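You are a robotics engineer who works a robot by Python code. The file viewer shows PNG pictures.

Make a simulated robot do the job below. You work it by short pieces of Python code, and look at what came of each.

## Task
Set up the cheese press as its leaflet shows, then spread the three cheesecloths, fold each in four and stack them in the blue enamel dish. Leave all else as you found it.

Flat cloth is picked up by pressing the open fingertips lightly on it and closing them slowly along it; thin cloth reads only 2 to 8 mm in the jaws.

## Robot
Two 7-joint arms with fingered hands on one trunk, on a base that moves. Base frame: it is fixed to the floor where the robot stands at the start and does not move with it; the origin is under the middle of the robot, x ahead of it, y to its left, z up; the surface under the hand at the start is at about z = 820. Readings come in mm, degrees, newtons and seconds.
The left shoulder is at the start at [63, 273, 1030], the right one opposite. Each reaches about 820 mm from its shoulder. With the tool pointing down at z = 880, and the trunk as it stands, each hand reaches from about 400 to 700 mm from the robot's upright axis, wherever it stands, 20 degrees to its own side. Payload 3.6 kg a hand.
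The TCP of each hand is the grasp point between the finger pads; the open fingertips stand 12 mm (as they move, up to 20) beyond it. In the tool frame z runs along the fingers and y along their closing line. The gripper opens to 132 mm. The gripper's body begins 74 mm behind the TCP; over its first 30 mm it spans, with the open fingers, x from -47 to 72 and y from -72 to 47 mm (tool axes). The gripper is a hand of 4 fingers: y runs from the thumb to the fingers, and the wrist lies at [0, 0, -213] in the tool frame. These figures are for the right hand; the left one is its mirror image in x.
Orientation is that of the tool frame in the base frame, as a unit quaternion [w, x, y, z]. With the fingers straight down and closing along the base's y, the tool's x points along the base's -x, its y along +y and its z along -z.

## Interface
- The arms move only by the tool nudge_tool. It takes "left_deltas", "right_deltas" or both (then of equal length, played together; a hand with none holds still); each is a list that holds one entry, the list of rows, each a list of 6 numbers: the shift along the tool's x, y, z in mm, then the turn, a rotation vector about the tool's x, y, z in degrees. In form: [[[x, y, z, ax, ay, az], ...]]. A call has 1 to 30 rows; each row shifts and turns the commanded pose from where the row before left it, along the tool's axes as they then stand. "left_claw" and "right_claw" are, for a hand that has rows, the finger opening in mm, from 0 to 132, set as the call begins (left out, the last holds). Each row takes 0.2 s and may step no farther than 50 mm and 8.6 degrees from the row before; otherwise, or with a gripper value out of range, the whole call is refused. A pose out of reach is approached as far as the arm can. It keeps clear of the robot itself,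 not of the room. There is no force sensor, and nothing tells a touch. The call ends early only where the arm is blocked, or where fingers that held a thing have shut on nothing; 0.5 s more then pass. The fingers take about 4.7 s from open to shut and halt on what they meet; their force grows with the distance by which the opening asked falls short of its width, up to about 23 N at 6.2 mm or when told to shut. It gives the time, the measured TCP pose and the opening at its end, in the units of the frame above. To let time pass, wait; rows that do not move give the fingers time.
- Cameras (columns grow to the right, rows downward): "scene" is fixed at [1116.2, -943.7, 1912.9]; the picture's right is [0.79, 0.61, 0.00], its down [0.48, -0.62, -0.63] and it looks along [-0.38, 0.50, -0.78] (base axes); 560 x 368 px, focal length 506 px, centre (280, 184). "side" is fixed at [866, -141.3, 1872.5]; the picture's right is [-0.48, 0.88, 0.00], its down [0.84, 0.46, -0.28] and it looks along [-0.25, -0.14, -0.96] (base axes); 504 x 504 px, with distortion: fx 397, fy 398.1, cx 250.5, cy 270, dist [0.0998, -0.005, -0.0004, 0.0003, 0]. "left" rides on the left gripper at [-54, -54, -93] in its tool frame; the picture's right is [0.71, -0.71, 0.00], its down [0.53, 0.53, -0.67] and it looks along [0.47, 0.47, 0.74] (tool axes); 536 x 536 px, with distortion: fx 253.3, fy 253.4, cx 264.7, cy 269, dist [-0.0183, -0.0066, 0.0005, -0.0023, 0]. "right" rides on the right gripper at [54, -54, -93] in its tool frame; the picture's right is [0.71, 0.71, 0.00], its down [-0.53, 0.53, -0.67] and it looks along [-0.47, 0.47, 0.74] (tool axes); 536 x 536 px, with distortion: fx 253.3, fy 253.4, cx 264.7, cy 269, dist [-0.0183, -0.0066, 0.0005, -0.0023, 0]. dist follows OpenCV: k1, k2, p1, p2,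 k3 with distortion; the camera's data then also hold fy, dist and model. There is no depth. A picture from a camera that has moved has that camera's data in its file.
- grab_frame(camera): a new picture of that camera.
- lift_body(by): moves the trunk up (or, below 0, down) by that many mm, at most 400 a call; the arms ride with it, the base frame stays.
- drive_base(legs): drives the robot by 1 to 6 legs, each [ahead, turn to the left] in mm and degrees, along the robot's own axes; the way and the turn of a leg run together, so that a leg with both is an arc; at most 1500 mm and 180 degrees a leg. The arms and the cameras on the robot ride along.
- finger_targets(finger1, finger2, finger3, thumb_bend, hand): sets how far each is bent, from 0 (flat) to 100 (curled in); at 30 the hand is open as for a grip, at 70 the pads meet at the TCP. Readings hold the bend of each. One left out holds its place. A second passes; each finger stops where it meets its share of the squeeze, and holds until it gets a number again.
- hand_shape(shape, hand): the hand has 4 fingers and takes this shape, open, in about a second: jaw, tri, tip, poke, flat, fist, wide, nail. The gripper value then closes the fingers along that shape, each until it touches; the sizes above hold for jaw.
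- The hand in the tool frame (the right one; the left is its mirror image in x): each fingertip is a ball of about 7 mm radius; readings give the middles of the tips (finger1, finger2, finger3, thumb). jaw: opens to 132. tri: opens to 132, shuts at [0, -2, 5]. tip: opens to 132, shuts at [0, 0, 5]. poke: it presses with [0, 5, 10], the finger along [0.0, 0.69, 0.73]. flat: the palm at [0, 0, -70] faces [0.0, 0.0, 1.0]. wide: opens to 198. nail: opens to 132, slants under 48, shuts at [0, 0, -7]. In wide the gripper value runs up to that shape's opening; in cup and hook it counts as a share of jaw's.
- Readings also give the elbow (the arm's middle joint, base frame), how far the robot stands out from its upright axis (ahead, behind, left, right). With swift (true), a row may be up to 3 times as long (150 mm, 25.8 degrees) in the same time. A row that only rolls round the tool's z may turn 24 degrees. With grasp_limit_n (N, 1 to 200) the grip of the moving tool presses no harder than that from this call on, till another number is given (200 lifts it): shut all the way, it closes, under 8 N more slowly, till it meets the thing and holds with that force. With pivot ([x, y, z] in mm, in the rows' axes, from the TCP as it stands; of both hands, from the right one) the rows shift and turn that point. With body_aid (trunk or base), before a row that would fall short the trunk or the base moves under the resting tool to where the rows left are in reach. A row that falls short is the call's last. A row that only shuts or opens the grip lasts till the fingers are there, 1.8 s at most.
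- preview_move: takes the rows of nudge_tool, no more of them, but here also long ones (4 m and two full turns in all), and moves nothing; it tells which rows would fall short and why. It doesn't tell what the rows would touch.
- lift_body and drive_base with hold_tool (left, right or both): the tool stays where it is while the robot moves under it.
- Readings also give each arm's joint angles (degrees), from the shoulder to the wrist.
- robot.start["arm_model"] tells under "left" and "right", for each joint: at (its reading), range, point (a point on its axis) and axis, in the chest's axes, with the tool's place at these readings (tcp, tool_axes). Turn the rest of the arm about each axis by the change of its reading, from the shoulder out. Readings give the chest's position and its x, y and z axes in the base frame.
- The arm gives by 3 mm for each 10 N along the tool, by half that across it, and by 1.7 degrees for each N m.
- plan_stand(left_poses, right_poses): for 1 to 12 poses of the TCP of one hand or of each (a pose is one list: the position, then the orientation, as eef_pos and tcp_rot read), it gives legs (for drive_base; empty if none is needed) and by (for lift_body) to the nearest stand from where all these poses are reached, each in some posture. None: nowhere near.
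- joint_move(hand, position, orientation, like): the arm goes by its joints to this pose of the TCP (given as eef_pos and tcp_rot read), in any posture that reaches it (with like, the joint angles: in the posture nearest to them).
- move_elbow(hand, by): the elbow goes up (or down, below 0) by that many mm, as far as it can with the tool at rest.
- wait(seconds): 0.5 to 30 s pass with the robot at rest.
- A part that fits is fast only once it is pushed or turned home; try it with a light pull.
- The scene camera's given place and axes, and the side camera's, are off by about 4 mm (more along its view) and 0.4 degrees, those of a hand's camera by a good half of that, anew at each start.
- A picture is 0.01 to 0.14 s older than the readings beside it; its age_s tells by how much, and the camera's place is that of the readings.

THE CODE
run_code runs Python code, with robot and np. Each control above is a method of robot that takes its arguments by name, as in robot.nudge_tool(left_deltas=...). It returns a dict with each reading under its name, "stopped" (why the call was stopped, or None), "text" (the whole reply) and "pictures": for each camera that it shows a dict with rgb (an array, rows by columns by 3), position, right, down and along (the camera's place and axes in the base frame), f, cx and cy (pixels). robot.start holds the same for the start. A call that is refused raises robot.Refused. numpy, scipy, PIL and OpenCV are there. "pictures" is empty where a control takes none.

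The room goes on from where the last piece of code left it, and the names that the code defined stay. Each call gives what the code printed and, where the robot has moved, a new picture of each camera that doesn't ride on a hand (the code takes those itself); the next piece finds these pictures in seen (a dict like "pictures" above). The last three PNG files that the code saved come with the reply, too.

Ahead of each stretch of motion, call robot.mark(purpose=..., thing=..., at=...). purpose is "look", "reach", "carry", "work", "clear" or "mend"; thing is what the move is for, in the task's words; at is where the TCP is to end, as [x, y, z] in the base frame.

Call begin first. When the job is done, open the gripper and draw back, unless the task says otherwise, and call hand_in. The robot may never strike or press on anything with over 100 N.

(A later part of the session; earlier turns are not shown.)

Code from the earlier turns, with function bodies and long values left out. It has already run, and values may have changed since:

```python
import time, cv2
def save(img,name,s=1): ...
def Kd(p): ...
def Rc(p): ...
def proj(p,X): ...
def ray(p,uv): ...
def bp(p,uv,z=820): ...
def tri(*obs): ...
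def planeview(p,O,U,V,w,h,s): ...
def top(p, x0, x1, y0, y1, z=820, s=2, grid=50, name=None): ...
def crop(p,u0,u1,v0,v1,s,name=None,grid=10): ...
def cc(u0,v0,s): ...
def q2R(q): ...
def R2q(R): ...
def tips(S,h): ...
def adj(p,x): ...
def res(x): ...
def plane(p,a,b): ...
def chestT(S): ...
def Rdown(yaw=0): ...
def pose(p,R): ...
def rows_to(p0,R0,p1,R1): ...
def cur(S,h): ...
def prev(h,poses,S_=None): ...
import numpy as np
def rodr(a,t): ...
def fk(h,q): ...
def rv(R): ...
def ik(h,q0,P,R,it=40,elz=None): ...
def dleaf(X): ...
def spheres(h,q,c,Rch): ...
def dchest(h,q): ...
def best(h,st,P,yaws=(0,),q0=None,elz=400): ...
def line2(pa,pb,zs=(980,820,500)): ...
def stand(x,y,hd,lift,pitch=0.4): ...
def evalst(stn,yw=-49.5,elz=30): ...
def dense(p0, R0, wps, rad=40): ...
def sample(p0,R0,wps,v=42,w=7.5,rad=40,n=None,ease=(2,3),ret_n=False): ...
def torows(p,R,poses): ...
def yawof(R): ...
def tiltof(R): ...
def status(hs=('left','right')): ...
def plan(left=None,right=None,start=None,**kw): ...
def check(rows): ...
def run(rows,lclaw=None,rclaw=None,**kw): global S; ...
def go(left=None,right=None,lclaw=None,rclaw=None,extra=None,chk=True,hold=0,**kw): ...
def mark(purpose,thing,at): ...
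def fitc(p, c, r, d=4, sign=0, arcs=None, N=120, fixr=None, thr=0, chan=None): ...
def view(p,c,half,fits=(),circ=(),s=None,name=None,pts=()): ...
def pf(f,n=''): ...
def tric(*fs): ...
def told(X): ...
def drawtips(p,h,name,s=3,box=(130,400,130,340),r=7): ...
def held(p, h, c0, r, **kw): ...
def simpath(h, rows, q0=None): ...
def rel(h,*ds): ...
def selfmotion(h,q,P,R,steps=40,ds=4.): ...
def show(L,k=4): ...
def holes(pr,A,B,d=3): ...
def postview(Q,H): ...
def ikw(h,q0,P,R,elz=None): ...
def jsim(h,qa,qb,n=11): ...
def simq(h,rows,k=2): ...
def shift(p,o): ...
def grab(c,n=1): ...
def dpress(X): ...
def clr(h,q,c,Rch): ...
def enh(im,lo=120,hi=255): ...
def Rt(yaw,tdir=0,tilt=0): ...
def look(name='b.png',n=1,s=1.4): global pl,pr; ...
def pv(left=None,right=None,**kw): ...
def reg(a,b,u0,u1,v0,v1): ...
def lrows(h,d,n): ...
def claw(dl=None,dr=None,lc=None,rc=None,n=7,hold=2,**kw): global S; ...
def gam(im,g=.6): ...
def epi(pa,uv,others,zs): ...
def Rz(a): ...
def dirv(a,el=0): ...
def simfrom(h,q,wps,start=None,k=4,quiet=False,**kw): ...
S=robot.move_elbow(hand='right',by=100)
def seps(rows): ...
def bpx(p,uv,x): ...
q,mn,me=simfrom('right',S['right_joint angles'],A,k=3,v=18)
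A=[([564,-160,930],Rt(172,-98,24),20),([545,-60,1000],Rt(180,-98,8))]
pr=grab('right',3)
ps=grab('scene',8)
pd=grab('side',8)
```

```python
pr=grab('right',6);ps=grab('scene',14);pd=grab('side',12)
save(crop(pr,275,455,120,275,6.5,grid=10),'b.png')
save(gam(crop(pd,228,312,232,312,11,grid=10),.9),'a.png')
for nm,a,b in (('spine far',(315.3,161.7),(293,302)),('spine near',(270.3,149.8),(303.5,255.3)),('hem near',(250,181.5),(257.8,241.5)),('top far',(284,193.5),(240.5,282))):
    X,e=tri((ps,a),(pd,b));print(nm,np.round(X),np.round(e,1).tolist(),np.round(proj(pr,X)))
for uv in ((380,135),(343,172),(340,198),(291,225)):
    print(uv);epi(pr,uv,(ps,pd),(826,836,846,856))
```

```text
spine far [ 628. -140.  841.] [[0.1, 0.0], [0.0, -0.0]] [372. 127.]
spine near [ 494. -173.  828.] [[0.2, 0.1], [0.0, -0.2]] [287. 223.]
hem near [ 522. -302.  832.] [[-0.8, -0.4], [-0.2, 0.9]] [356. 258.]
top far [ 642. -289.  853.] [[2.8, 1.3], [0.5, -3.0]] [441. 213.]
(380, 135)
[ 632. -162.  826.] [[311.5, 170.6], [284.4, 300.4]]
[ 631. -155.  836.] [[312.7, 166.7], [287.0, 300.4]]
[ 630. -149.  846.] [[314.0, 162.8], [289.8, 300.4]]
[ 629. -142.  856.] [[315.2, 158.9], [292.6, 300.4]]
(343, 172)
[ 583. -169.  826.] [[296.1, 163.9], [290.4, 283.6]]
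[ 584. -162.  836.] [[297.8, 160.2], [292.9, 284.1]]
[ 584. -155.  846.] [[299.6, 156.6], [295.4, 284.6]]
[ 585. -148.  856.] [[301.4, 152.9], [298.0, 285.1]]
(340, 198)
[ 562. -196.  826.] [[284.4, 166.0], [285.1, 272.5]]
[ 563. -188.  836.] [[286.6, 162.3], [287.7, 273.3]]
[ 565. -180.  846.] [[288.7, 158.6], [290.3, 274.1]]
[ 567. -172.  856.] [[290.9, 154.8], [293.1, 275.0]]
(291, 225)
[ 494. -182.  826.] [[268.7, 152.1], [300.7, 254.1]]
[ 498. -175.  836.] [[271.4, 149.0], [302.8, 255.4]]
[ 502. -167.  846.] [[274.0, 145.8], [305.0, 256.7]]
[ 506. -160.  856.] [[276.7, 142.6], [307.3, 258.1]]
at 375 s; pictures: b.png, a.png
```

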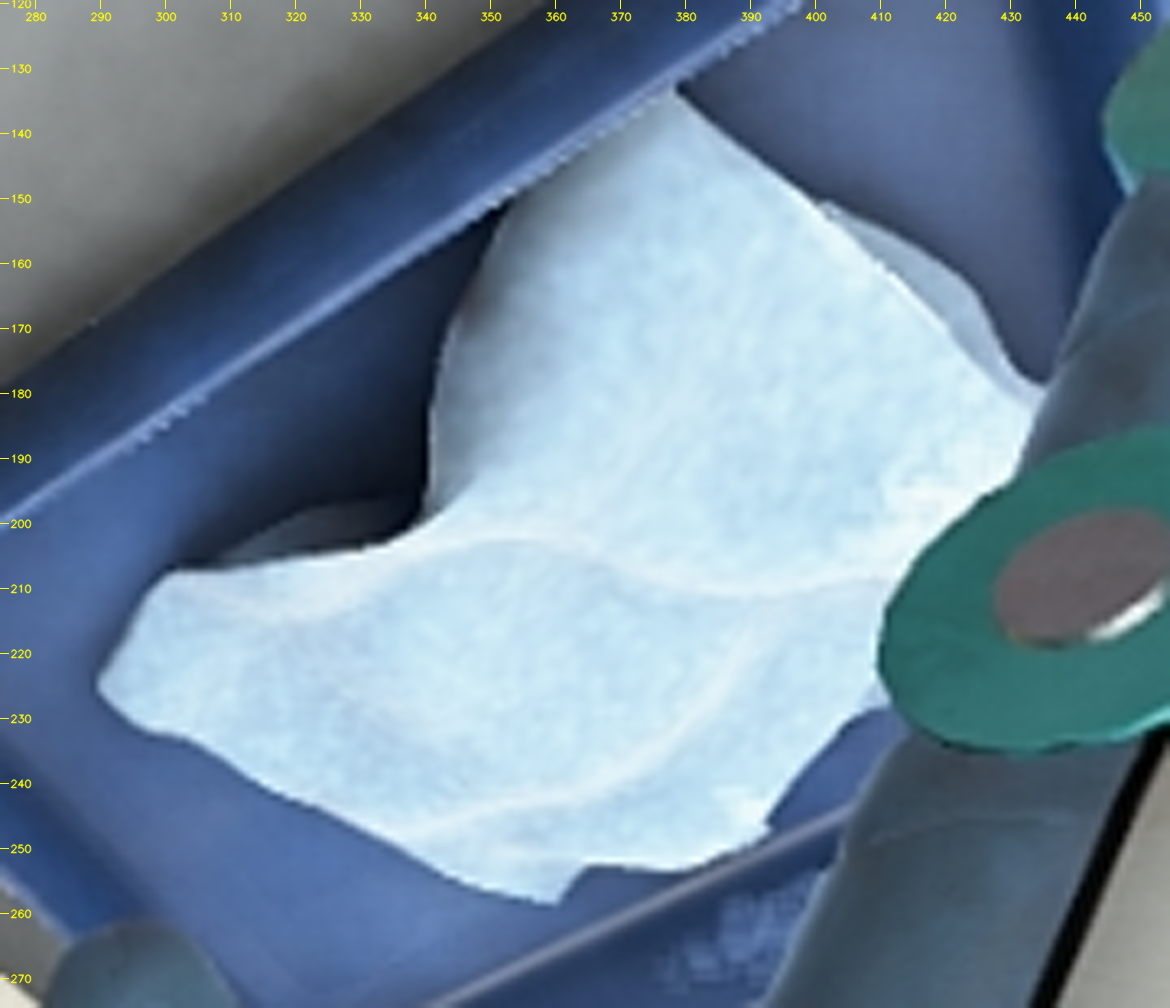

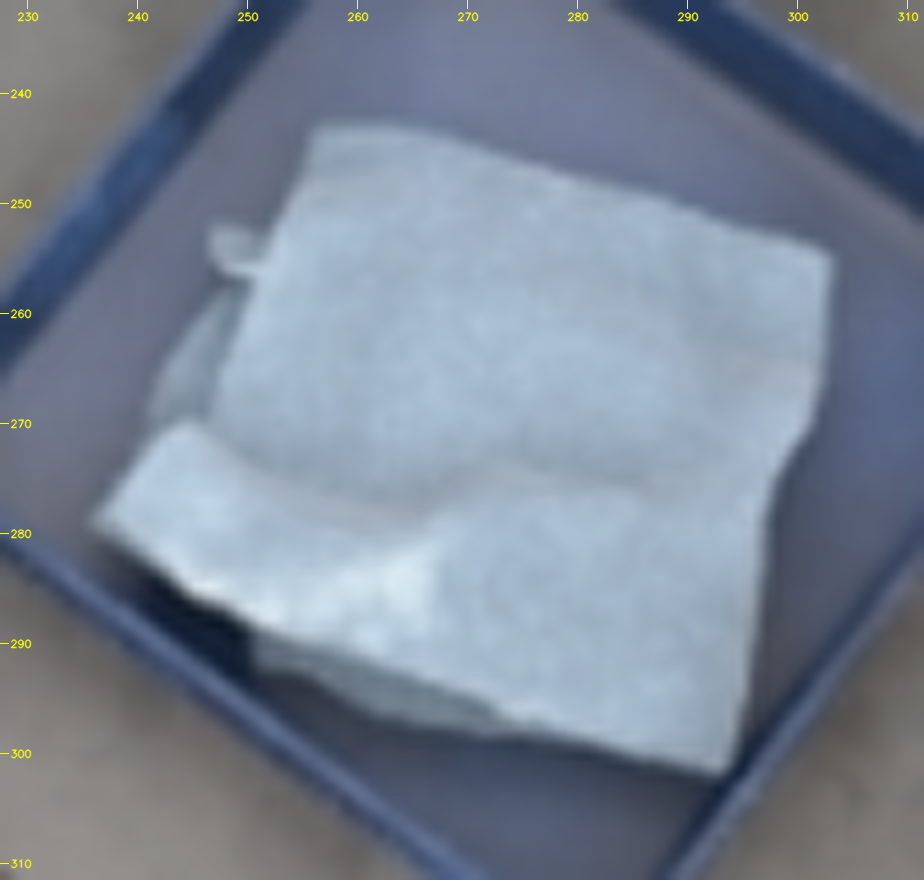

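```python
A=[([548,-150,960],Rt(175,-98,4),40),([545,-186,880],Rt(175),15),([545,-186,842],Rt(175))]
pv(right=A,v=28);q,mn,me=simfrom('right',S['right_joint angles'],A,k=3,v=28)
mark('mend','blue cheesecloth',A[-1][0])
if mn>30:
    go(right=A,v=28,rclaw=38)
    pr=grab('right',1);im1=pr['rgb'].copy()
    claw(dr=[0,0,0],rc=0,n=1,hold=0,grasp_limit_n=14)
    pr=grab('right',1);save(np.hstack([im1,pr['rgb']]),'b.png',1.4)
```

```text
11 every row is in reach
[545 -68 997] [ 104   54 -112   87  108  -70  128] [ 317 -170 1323] 154 0
[ 547 -131  967] [  98   59 -113   82  109  -66  121] [ 302 -200 1300] 114 0
[ 546 -174  907] [  89   60 -112   75  110  -59  112] [ 298 -215 1260] 63 0
[ 545 -186  849] [  81   56 -111   68  112  -55  108] [ 304 -212 1220] 22 0
[ 545 -186  842] [  80   56 -111   67  112  -54  107] [ 305 -210 1216] 18 0
at 375 s; pictures: scene, side
```

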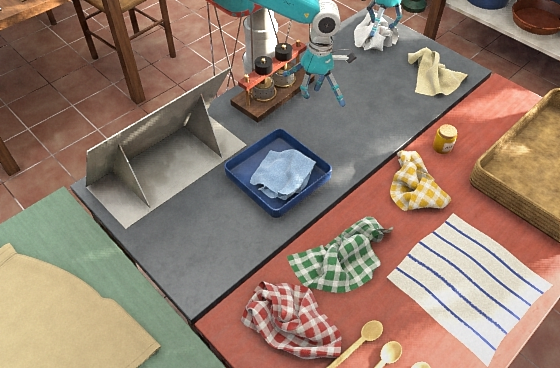

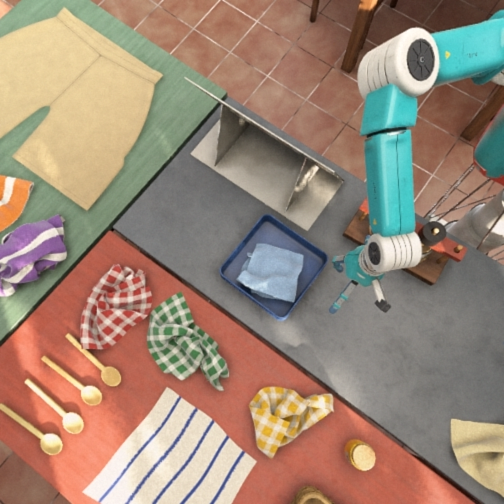

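```python
import inspect, time
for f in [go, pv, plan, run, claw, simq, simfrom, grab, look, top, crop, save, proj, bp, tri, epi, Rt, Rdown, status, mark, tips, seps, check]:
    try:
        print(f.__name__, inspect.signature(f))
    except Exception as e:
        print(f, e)
ps=grab('scene',4); pd=grab('side',4)
print(type(ps), ps.keys())
```

```text
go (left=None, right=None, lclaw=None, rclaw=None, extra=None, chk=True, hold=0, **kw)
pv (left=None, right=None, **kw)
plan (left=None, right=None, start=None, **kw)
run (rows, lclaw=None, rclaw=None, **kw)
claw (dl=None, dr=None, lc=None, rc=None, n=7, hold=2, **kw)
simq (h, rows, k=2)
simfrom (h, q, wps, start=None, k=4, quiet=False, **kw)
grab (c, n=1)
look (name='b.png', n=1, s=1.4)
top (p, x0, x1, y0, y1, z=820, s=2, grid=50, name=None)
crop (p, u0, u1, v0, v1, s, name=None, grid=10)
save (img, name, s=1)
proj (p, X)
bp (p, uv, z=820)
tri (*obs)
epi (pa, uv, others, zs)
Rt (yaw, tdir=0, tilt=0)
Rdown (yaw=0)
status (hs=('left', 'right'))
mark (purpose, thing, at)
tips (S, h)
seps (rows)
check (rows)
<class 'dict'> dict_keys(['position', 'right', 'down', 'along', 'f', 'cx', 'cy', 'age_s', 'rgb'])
at 375 s; pictures: none, as the robot has not moved
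```

```python
save(ps['rgb'],'a.png',2.4)
save(pd['rgb'],'c.png',2.2)
look()
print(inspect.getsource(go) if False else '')
status()
```

```text
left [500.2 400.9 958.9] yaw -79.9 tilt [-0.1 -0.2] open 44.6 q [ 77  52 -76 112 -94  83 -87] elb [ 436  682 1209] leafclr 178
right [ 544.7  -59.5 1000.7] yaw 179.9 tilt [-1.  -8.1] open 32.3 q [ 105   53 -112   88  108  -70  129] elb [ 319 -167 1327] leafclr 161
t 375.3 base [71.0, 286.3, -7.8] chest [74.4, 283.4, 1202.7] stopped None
at 375 s; pictures: a.png, c.png, b.png
```

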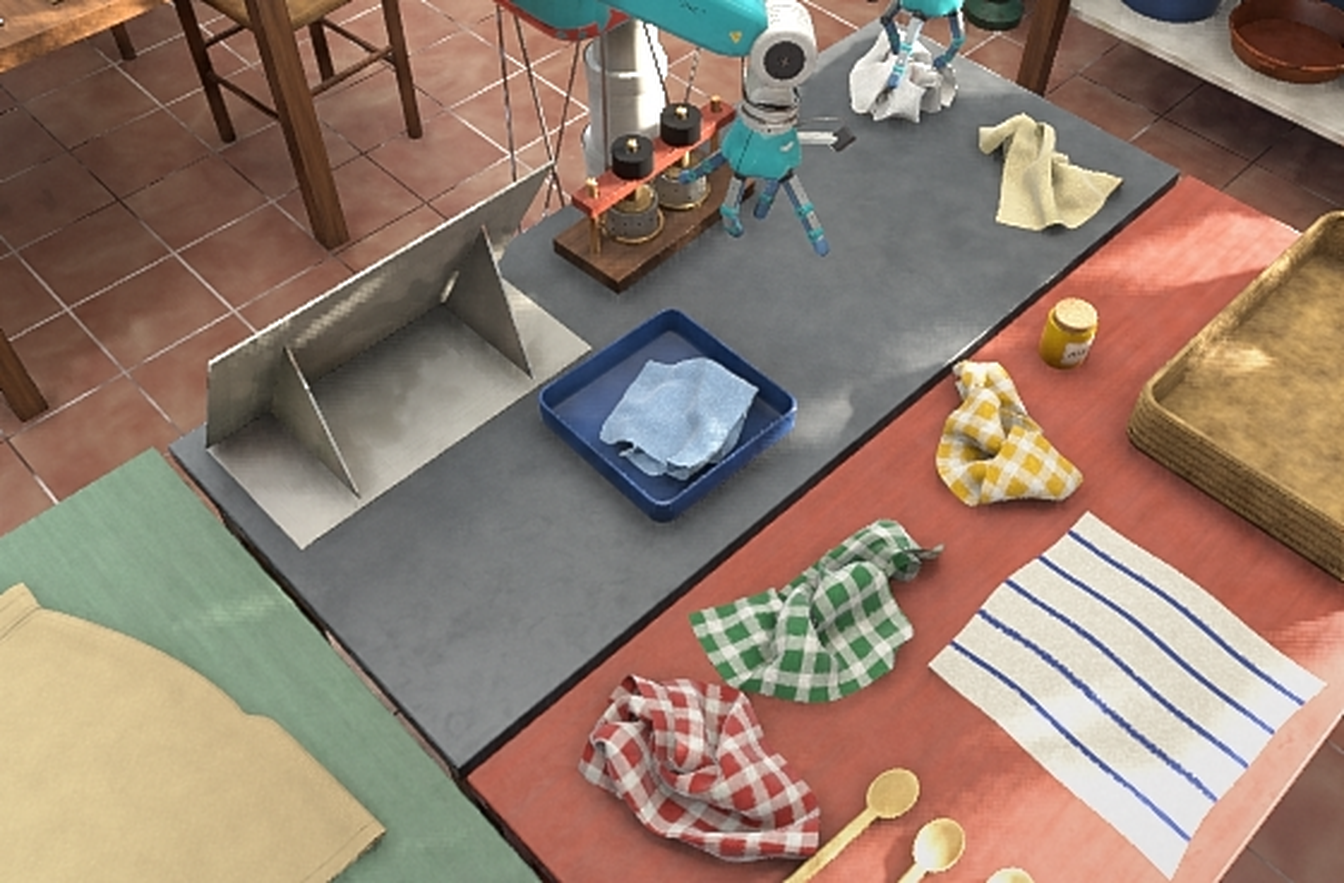

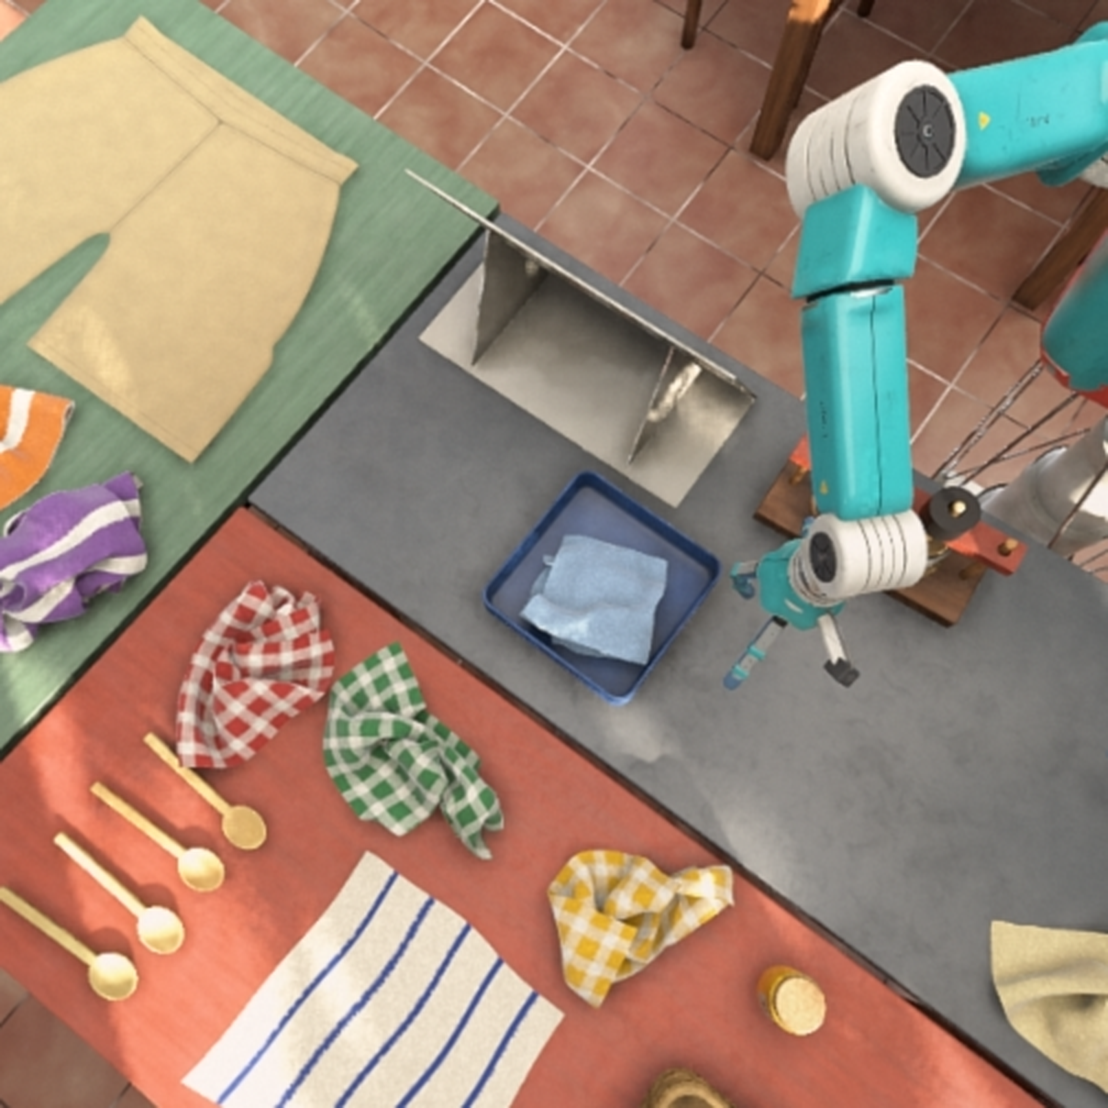

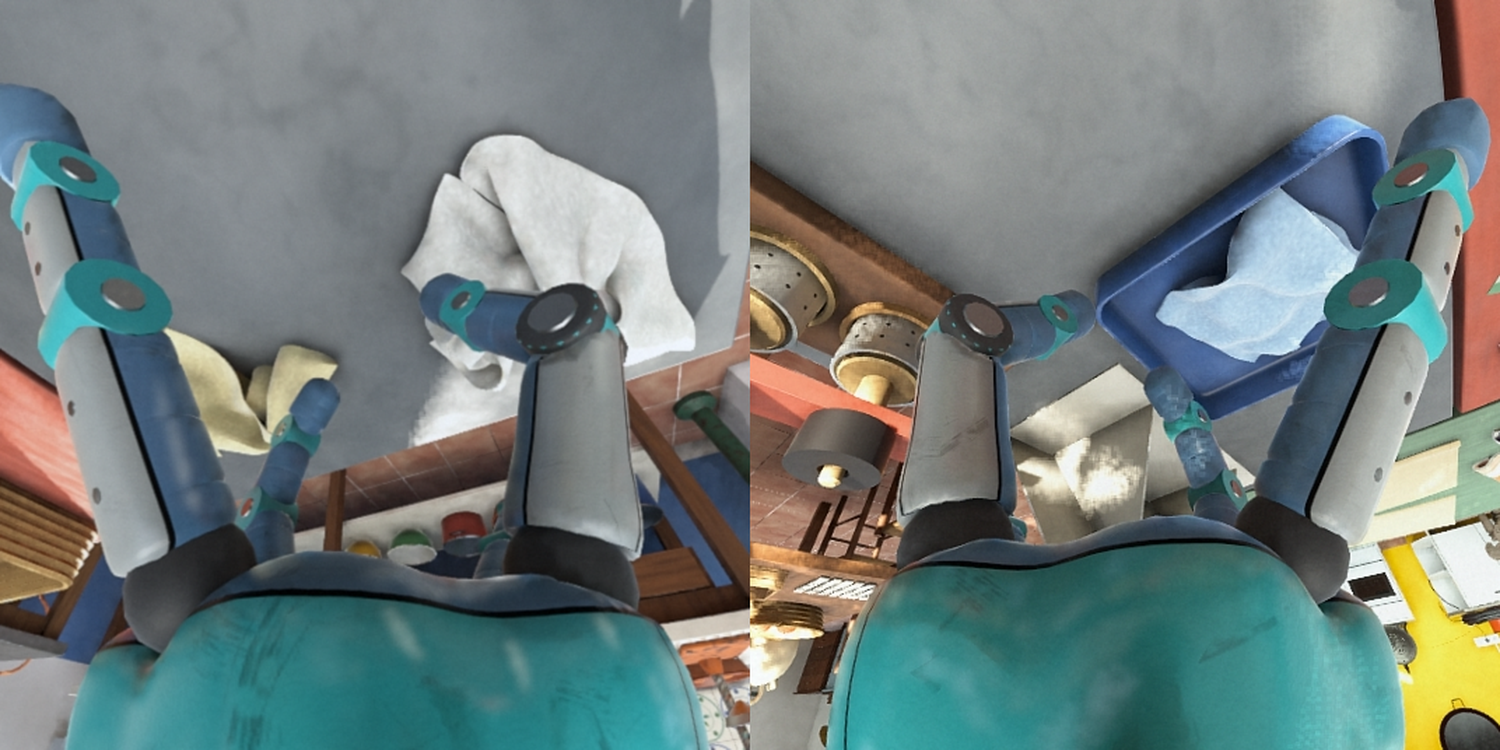

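```python
ps=grab('scene',8); pd=grab('side',8)
a=top(pd,440,700,-370,-100,z=835,s=4,grid=20); 
b=top(ps,440,700,-370,-100,z=835,s=4,grid=20)
print(type(a), getattr(a,'shape',None))
save(a,'a.png'); save(b,'b.png')
save(crop(pr,270,470,100,290,5,grid=20),'c.png')
```

```text
<class 'numpy.ndarray'> (1040, 1080, 3)
at 375 s; pictures: a.png, b.png, c.png
```

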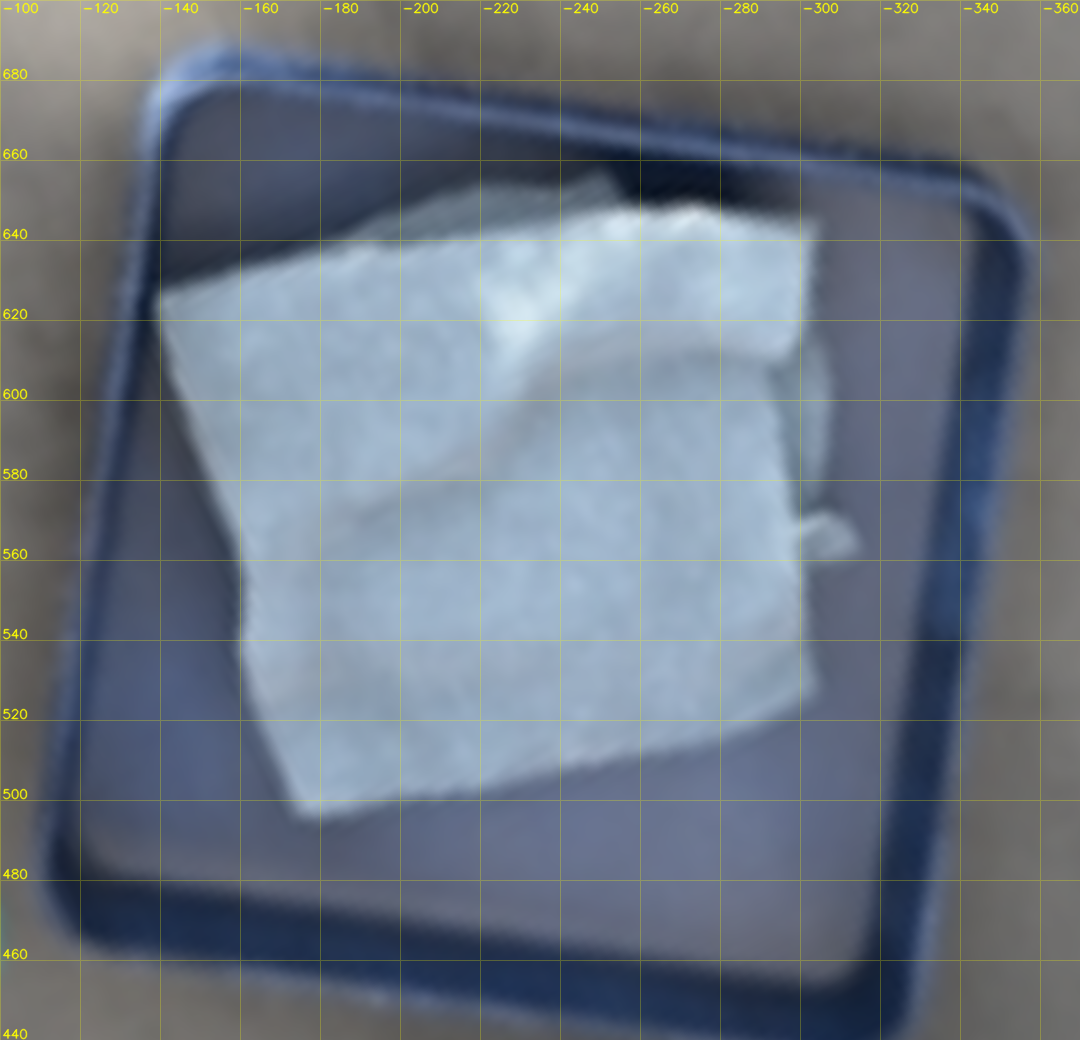

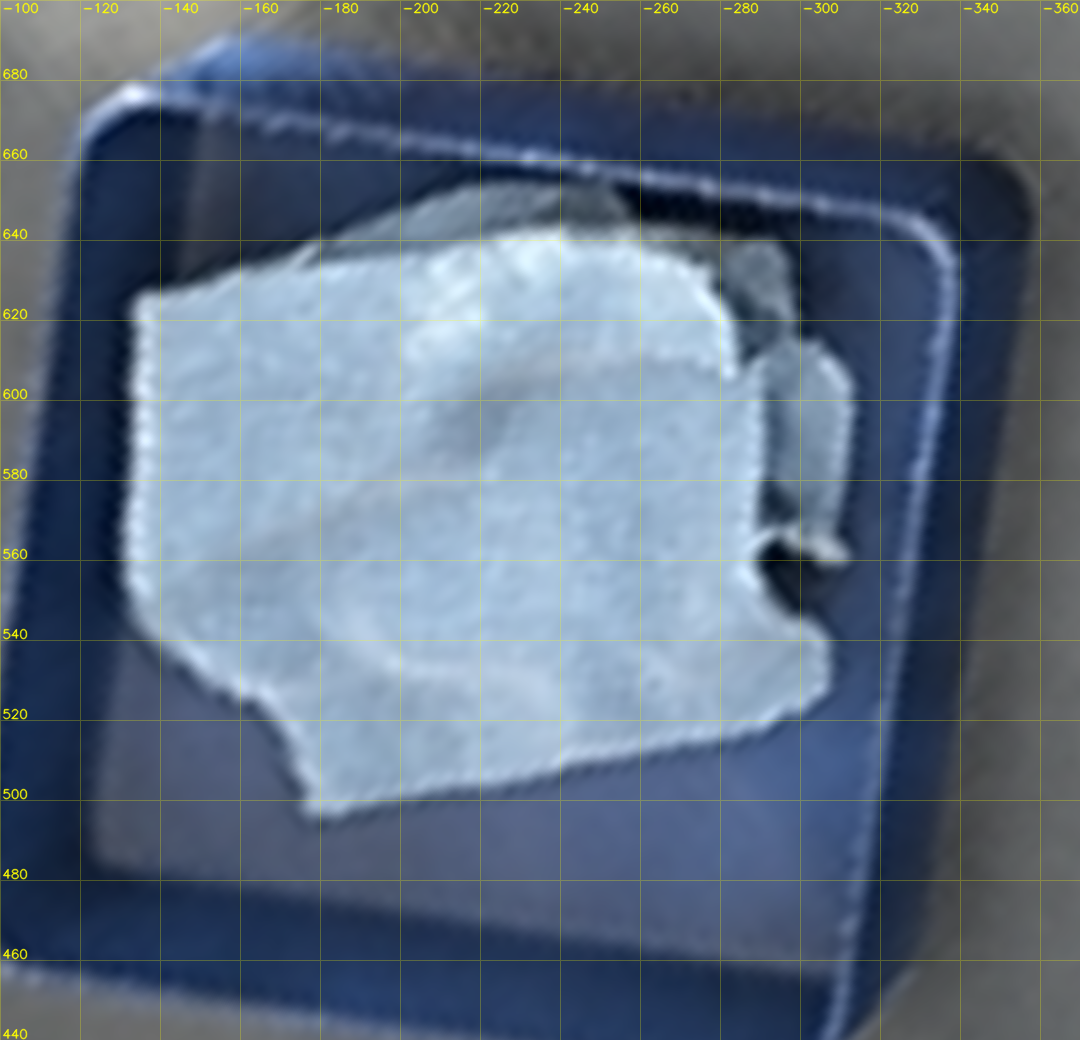

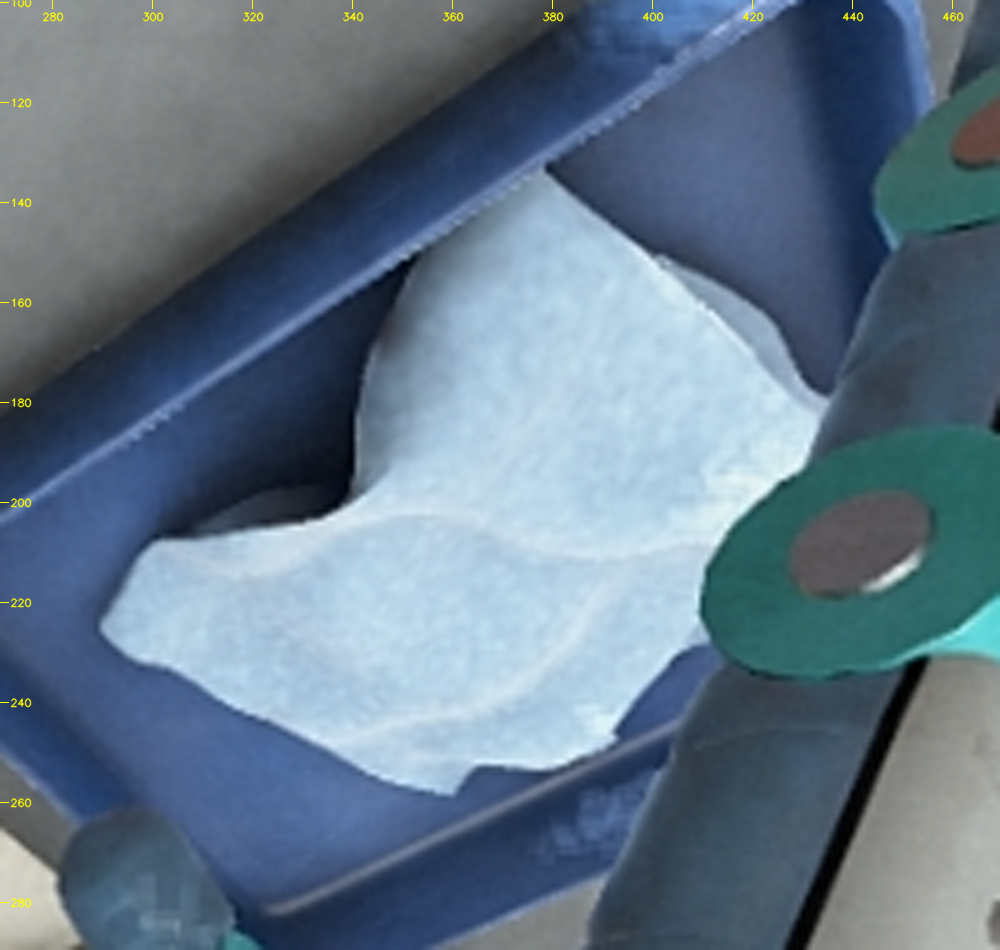

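```python
print(tips(S,'right'))
print({k:v for k,v in S.items() if k not in ('pictures','text')}.keys())
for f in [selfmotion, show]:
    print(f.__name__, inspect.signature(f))
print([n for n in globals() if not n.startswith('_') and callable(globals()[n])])
```

```text
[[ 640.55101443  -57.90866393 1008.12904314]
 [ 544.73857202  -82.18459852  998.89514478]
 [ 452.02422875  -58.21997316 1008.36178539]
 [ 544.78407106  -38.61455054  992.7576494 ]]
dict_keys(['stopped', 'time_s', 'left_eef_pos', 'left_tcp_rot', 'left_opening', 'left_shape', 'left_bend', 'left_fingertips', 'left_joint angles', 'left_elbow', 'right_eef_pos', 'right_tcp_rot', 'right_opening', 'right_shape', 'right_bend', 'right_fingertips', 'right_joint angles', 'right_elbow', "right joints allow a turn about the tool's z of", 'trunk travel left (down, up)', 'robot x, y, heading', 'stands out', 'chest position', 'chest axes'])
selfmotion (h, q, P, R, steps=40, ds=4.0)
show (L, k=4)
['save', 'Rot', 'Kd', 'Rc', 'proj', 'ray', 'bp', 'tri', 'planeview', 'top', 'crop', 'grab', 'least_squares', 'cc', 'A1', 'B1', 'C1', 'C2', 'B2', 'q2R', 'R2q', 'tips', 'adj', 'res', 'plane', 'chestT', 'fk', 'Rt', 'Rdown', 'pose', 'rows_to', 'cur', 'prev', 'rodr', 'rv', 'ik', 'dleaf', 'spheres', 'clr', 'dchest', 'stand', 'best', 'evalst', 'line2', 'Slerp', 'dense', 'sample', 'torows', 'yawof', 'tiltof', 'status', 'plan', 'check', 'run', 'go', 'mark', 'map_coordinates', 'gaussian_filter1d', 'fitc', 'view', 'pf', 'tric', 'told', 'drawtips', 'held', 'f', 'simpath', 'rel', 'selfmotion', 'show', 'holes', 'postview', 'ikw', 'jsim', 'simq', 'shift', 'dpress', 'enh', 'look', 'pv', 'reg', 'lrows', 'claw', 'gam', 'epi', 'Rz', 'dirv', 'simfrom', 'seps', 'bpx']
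at 375 s; pictures: none, as the robot has not moved
```

```python
print(bp(pd,(632/2.2,463/2.2),822), bp(pd,(678/2.2,505/2.2),822), bp(pd,(420/2.2,338/2.2),822))
P,R=cur(S,'right'); q=np.array(S['right_joint angles'],float)
L=selfmotion('right',q,P,R)
try:
    show(L)
except Exception as e: print(e)
print(type(L), len(L), L[0] if len(L) else None)
print(S['trunk travel left (down, up)'])
```

```text
[ 392.78721134 -274.93411248  822.        ] [ 416.95374745 -196.04052604  822.        ] [ 367.39934972 -611.71985133  822.        ]
[ 121   41 -143   87  135  -52  116] [ 328  -91 1388] 160
[ 117   45 -135   87  126  -57  121] [ 325 -117 1373] 160
[ 112   49 -125   87  117  -62  125] [ 323 -141 1354] 160
[ 106   52 -115   87  110  -69  128] [ 320 -161 1332] 160
[  99   54 -104   88  103  -75  130] [ 318 -177 1306] 148
[ 92  55 -93  88  97 -81 132] [ 317 -189 1279] 127
[ 85  55 -82  88  91 -88 132] [ 316 -197 1250] 100
[ 78  54 -70  88  85 -94 132] [ 315 -200 1220] 73
[  72   51  -60   87   79 -101  131] [ 314 -198 1189] 46
[  66   47  -49   87   72 -108  129] [ 314 -191 1158] 21
[  62   44  -42   87   66 -113  127] [ 315 -182 1135] 6
<class 'list'> 40 (array([ 121.39975372,   40.62172117, -143.40747588,   86.78178885,
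        135.30573262,  -51.7458765 ,  115.97430388]), array([ 327.70489681,  -91.37138985, 1388.04775688]), np.float64(160.28338573097162))
[-480.0, 196.0]
at 375 s; pictures: none, as the robot has not moved
```

```python
for qi in [L[4][0], L[8][0], q]:
    for tilt,td in [(0,-90),(10,-90),(15,-90),(15,-60)]:
        Rg=Rt(191,td,tilt)
        r=simfrom('right',qi,[((512,-190,920),Rg),((510,-203,836),Rg)],quiet=True)
        print(np.round(qi[2]),tilt,td,np.round(r[0]),np.round(r[1]),np.round(r[2],1))
```

```text
-135.0 0 -90 [  90.   57. -132.   75.  124.  -42.   87.] 18 0
-135.0 10 -90 [  95.   51. -140.   79.  114.  -39.  103.] 27 0
-135.0 15 -90 [  97.   47. -144.   81.  110.  -39.  111.] 35 0
-135.0 15 -60 [  98.   51. -145.   88.   97.  -30.  122.] 18 0
-125.0 0 -90 [  86.   59. -124.   75.  117.  -46.   91.] 12 0
-125.0 10 -90 [  91.   55. -131.   80.  106.  -44.  106.] 19 0
-125.0 15 -90 [  93.   52. -134.   81.  101.  -45.  113.] 25 0
-125.0 15 -60 [  94.   55. -137.   88.   91.  -35.  123.] 10 0
-112.0 0 -90 [  80.   62. -112.   76.  108.  -51.   94.] 5 0
-112.0 10 -90 [  84.   59. -118.   80.   97.  -51.  108.] 9 0
-112.0 15 -90 [  86.   56. -121.   81.   92.  -53.  115.] 13 0
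-112.0 15 -60 [  86.   61. -122.   88.   83.  -45.  122.] -4 0
at 375 s; pictures: none, as the robot has not moved
```

```python
for qi in [L[4][0], q]:
    for tilt,td in [(8,180),(12,-135),(15,-135),(20,-120),(20,-135)]:
        Rg=Rt(191,td,tilt)
        r=simfrom('right',qi,[((512,-190,920),Rg),((510,-203,836),Rg)],quiet=True)
        print(np.round(qi[2]),tilt,td,np.round(r[0]),np.round(r[1]),np.round(r[2],1))
```

```text
-135.0 8 180 [  87.   52. -130.   65.  130.  -54.   82.] 25 0
-135.0 12 -135 [  91.   48. -135.   69.  123.  -52.   92.] 34 0
-135.0 15 -135 [  91.   46. -136.   67.  123.  -54.   93.] 38 0
-135.0 20 -120 [  93.   43. -140.   70.  118.  -53.  101.] 48 0
-135.0 20 -135 [  90.   42. -137.   63.  123.  -59.   93.] 46 0
-112.0 8 180 [  79.   56. -111.   66.  114.  -61.   88.] 10 0
-112.0 12 -135 [  82.   54. -116.   69.  106.  -61.   97.] 15 0
-112.0 15 -135 [  82.   52. -116.   67.  106.  -64.   98.] 19 0
-112.0 20 -120 [  84.   50. -120.   70.  100.  -64.  106.] 25 0
-112.0 20 -135 [  82.   48. -117.   63.  106.  -68.   98.] 22 0
at 375 s; pictures: none, as the robot has not moved
```

```python
L2=selfmotion('right',q,P,R,steps=60)
for e in L2[:14]: print(np.round(e[0]),np.round(e[1]))
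print(S['right_elbow'])
for qi in [L2[0][0]]:
    for tilt,td in [(0,0),(6,-120),(9,-125),(12,-135)]:
        Rg=Rt(191,td,tilt)
        r=simfrom('right',qi,[((512,-190,920),Rg),((510,-203,836),Rg)],quiet=True)
        print(np.round(qi[2]),tilt,td,np.round(r[0]),np.round(r[1]),np.round(r[2],1))
print([ (j['range']) for j in robot.start['arm_model']['right']['joints']] if 'joints' in robot.start['arm_model']['right'] else robot.start['arm_model']['right'].keys())
```

```text
[ 121.   41. -143.   87.  135.  -52.  116.] [ 328.  -91. 1388.]
[ 120.   42. -141.   87.  133.  -53.  117.] [ 327.  -98. 1385.]
[ 119.   43. -139.   87.  130.  -54.  119.] [ 326. -104. 1381.]
[ 118.   44. -137.   87.  128.  -55.  120.] [ 326. -111. 1377.]
[ 117.   45. -135.   87.  126.  -57.  121.] [ 325. -117. 1373.]
[ 116.   46. -132.   87.  124.  -58.  122.] [ 325. -123. 1369.]
[ 115.   47. -130.   87.  122.  -59.  123.] [ 324. -129. 1364.]
[ 113.   48. -128.   87.  119.  -61.  124.] [ 323. -135. 1359.]
[ 112.   49. -125.   87.  117.  -62.  125.] [ 323. -141. 1354.]
[ 111.   50. -123.   87.  116.  -64.  126.] [ 322. -146. 1349.]
[ 109.   51. -120.   87.  114.  -65.  127.] [ 321. -151. 1343.]
[ 108.   52. -117.   87.  112.  -67.  128.] [ 321. -156. 1337.]
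[ 106.   52. -115.   87.  110.  -69.  128.] [ 320. -161. 1332.]
[ 104.   53. -112.   88.  108.  -70.  129.] [ 320. -165. 1325.]
[319.1, -167.0, 1327.1]
-143.0 0 0 [  93.   54. -139.   75.  132.  -39.   83.] 22 0
-143.0 6 -120 [  94.   50. -142.   74.  130.  -41.   89.] 32 0
-143.0 9 -125 [  94.   48. -143.   72.  129.  -44.   90.] 38 0
-143.0 12 -135 [  94.   45. -143.   69.  131.  -48.   89.] 42 0
dict_keys(['at', 'range', 'point', 'axis', 'slides', 'tcp', 'tool_axes'])
at 375 s; pictures: none, as the robot has not moved
```

```python
mark('mend','blue cheesecloth',[511,-203,836])
S=robot.move_elbow(hand='right',by=52); status(('right',))
Rg=Rt(191,-125,8)
rows=pv(right=[((525,-150,965),None,30),((514,-198,895),Rg)])
simq('right',rows['right'] if isinstance(rows,dict) else rows)
```

```text
right [ 545.4  -60.4 1000.3] yaw -179.9 tilt [-1.4 -7.6] open 32.3 q [ 117   46 -135   87  126  -57  120] elb [ 324 -119 1374] leafclr 162
t 376.5 base [71.0, 286.3, -7.8] chest [74.6, 282.6, 1202.7] stopped None
7 every row is in reach
[542 -74 995] [ 116   47 -135   87  126  -56  119] [ 323 -127 1370] 156 0
[ 529 -134  970] [ 113   53 -138   87  123  -53  114] [ 309 -160 1356] 116 0
[ 518 -180  921] [ 104   55 -137   82  122  -51  101] [ 310 -183 1318] 86 0
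[ 514 -198  895] [ 100   55 -136   78  122  -51   94] [ 313 -189 1296] 65 0
at 377 s; pictures: scene, side
```

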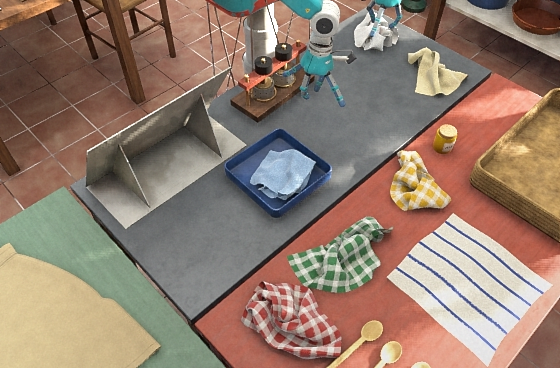

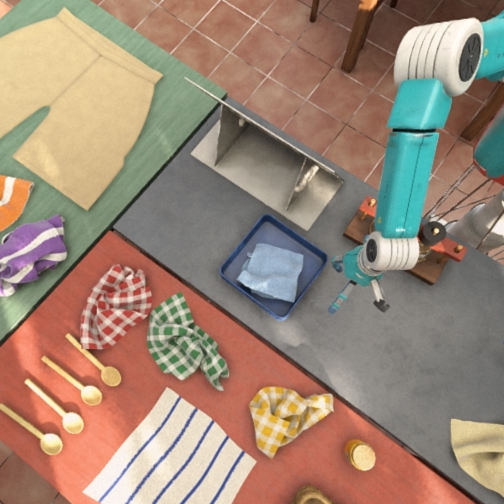

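```python
go(right=[((525,-150,965),None,30),((514,-198,895),Rg)],rclaw=36)
status(('right',))
look(n=3)
save(crop(pr,200,460,200,440,4,grid=20),'c.png')
print(tips(S,'right'))
```

```text
right [ 513.7 -197.9  895.1] yaw -169.4 tilt [-4.7 -7. ] open 38.1 q [  94   60 -123   79  110  -58   99] elb [ 297 -212 1277] leafclr 56
t 378.3 base [71.0, 286.3, -7.8] chest [74.7, 282.9, 1202.6] stopped None
right [ 513.7 -197.9  895.1] yaw -169.4 tilt [-4.7 -7. ] open 38.1 q [  94   60 -123   79  110  -58   99] elb [ 297 -212 1277] leafclr 56
t 378.3 base [71.0, 286.3, -7.8] chest [74.7, 282.9, 1202.6] stopped None
[[ 607.93957992 -178.83008649  894.48357931]
 [ 518.19360611 -222.44474436  892.09782935]
 [ 423.39970663 -213.87830482  910.58195052]
 [ 508.40595599 -174.82399617  886.82466647]]
at 378 s; pictures: scene, side, b.png, c.png
```

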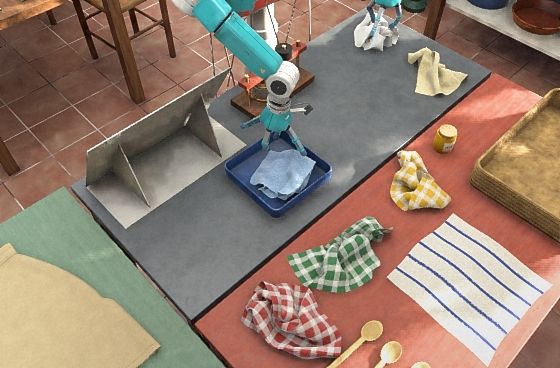

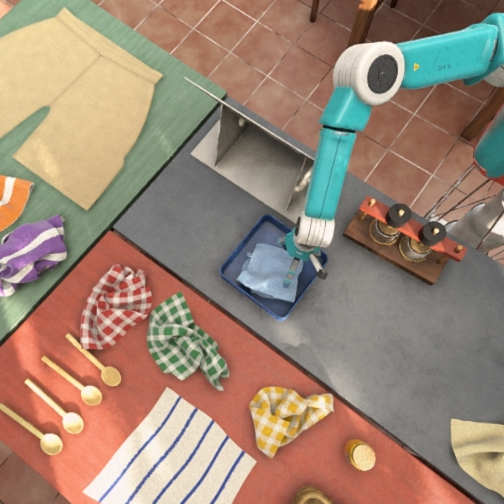

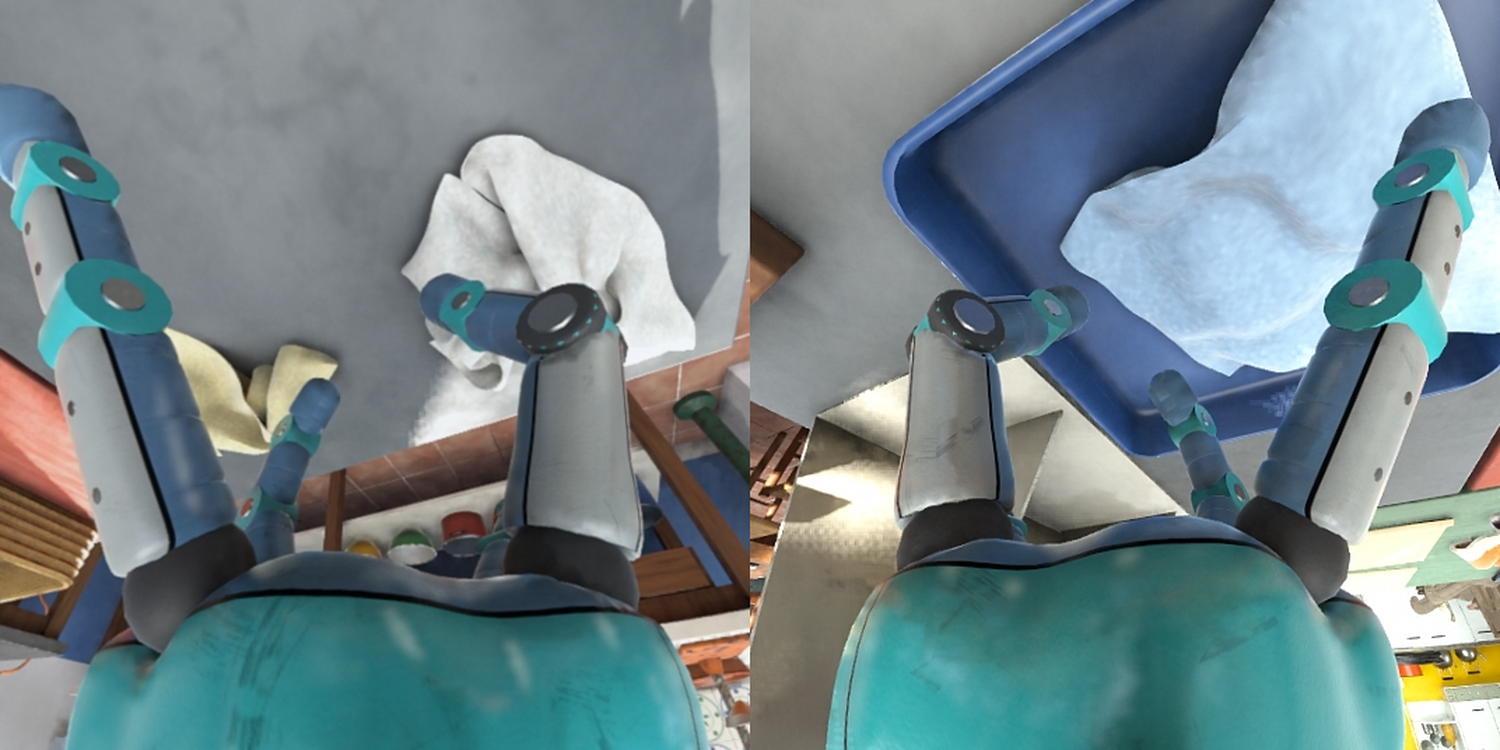

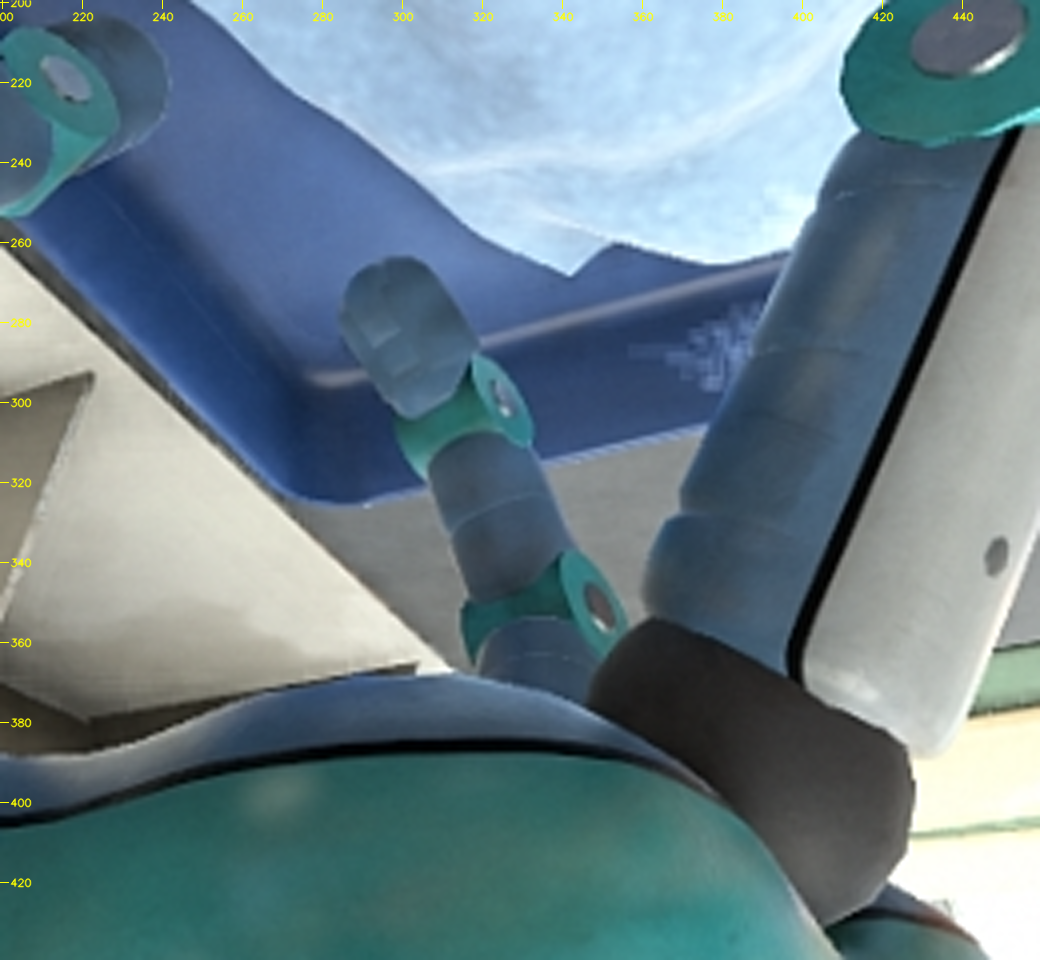

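```python
def segd(a,b,c,d):
    t=np.linspace(0,1,60)[:,None]
    A=np.array(a)*(1-t)+np.array(b)*t; B=np.array(c)*(1-t)+np.array(d)*t
    return np.min(np.linalg.norm(A[:,None]-B[None],axis=2))
P,R=cur(S,'right'); W=P-213*R[:,2]
print('axis dist',segd(S['right_elbow'],W,(330,-610,1086),(379,-187,1086)))
q=np.array(S['right_joint angles'],float)
for tilt,td in [(8,-125),(12,-135),(15,-135)]:
    r=simfrom('right',q,[((510,-203,838),Rt(191,td,tilt))],quiet=True); print(tilt,np.round(r[0]),r[1])
for uv in [(1060-750,247),(1088-750,192),(1150-750,318),(1228-750,375)]:
    u=np.array(uv)/1.4
    print(uv,[np.round(bp(pr,u,z)) for z in (828,836,845)])
save(top(pr,470,640,-320,-130,z=834,s=5,grid=10),'a.png')
```

```text
axis dist 105.72736958333252
8 [  86.   56. -123.   74.  110.  -53.   97.] 20
12 [  86.   52. -123.   70.  112.  -58.   96.] 23
15 [  86.   50. -124.   67.  112.  -60.   97.] 27
(310, 247) [array([ 493., -179.,  828.]), array([ 496., -176.,  836.]), array([ 501., -172.,  845.])]
(338, 192) [array([ 519., -167.,  828.]), array([ 521., -164.,  836.]), array([ 524., -162.,  845.])]
(400, 318) [array([ 505., -240.,  828.]), array([ 508., -234.,  836.]), array([ 512., -227.,  845.])]
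(478, 375) [array([ 523., -312.,  828.]), array([ 526., -302.,  836.]), array([ 528., -291.,  845.])]
at 378 s; pictures: a.png
```

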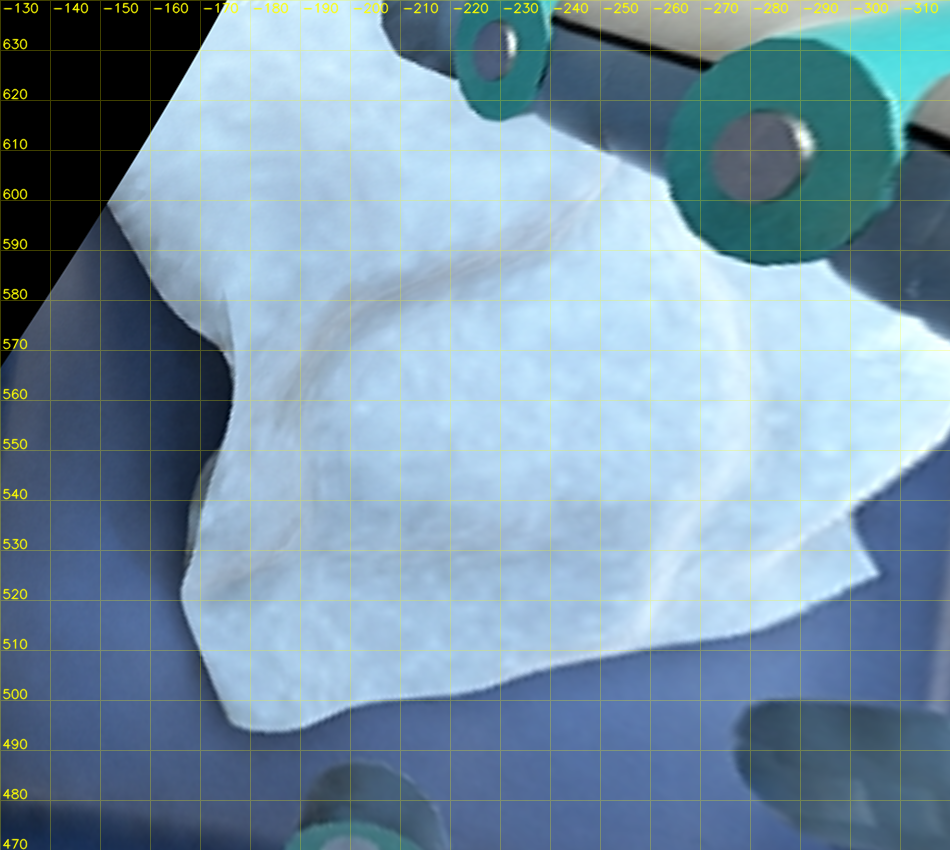

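```python
S=robot.move_elbow(hand='right',by=30); status(('right',))
q=np.array(S['right_joint angles'],float)
Rg=Rt(191,-150,8)
r=simfrom('right',q,[((509,-206,840),Rg)],quiet=True); print(np.round(r[0]),r[1])
if r[1]>=26:
    go(right=[((509,-206,840),Rg)],v=22)
    print(np.round(tips(S,'right')))
    look(n=2)
```

```text
right [ 514.4 -197.4  895.2] yaw -169.3 tilt [-4.5 -7. ] open 38.1 q [ 102   53 -140   79  125  -49   93] elb [ 316 -181 1303] leafclr 70
t 379.2 base [71.0, 286.3, -7.8] chest [74.7, 283.4, 1202.2] stopped None
[  91.   51. -136.   69.  129.  -49.   86.] 33
right [ 508.  -206.5  839.7] yaw -169.4 tilt [-6.5 -4. ] open 36.5 q [  87   55 -126   71  118  -54   91] elb [ 311 -204 1239] leafclr 24
t 380.7 base [71.0, 286.3, -7.8] chest [74.5, 283.1, 1199.8] stopped None
[[ 602. -188.  837.]
 [ 512. -229.  837.]
 [ 418. -223.  857.]
 [ 502. -184.  834.]]
at 381 s; pictures: scene, side, b.png
```

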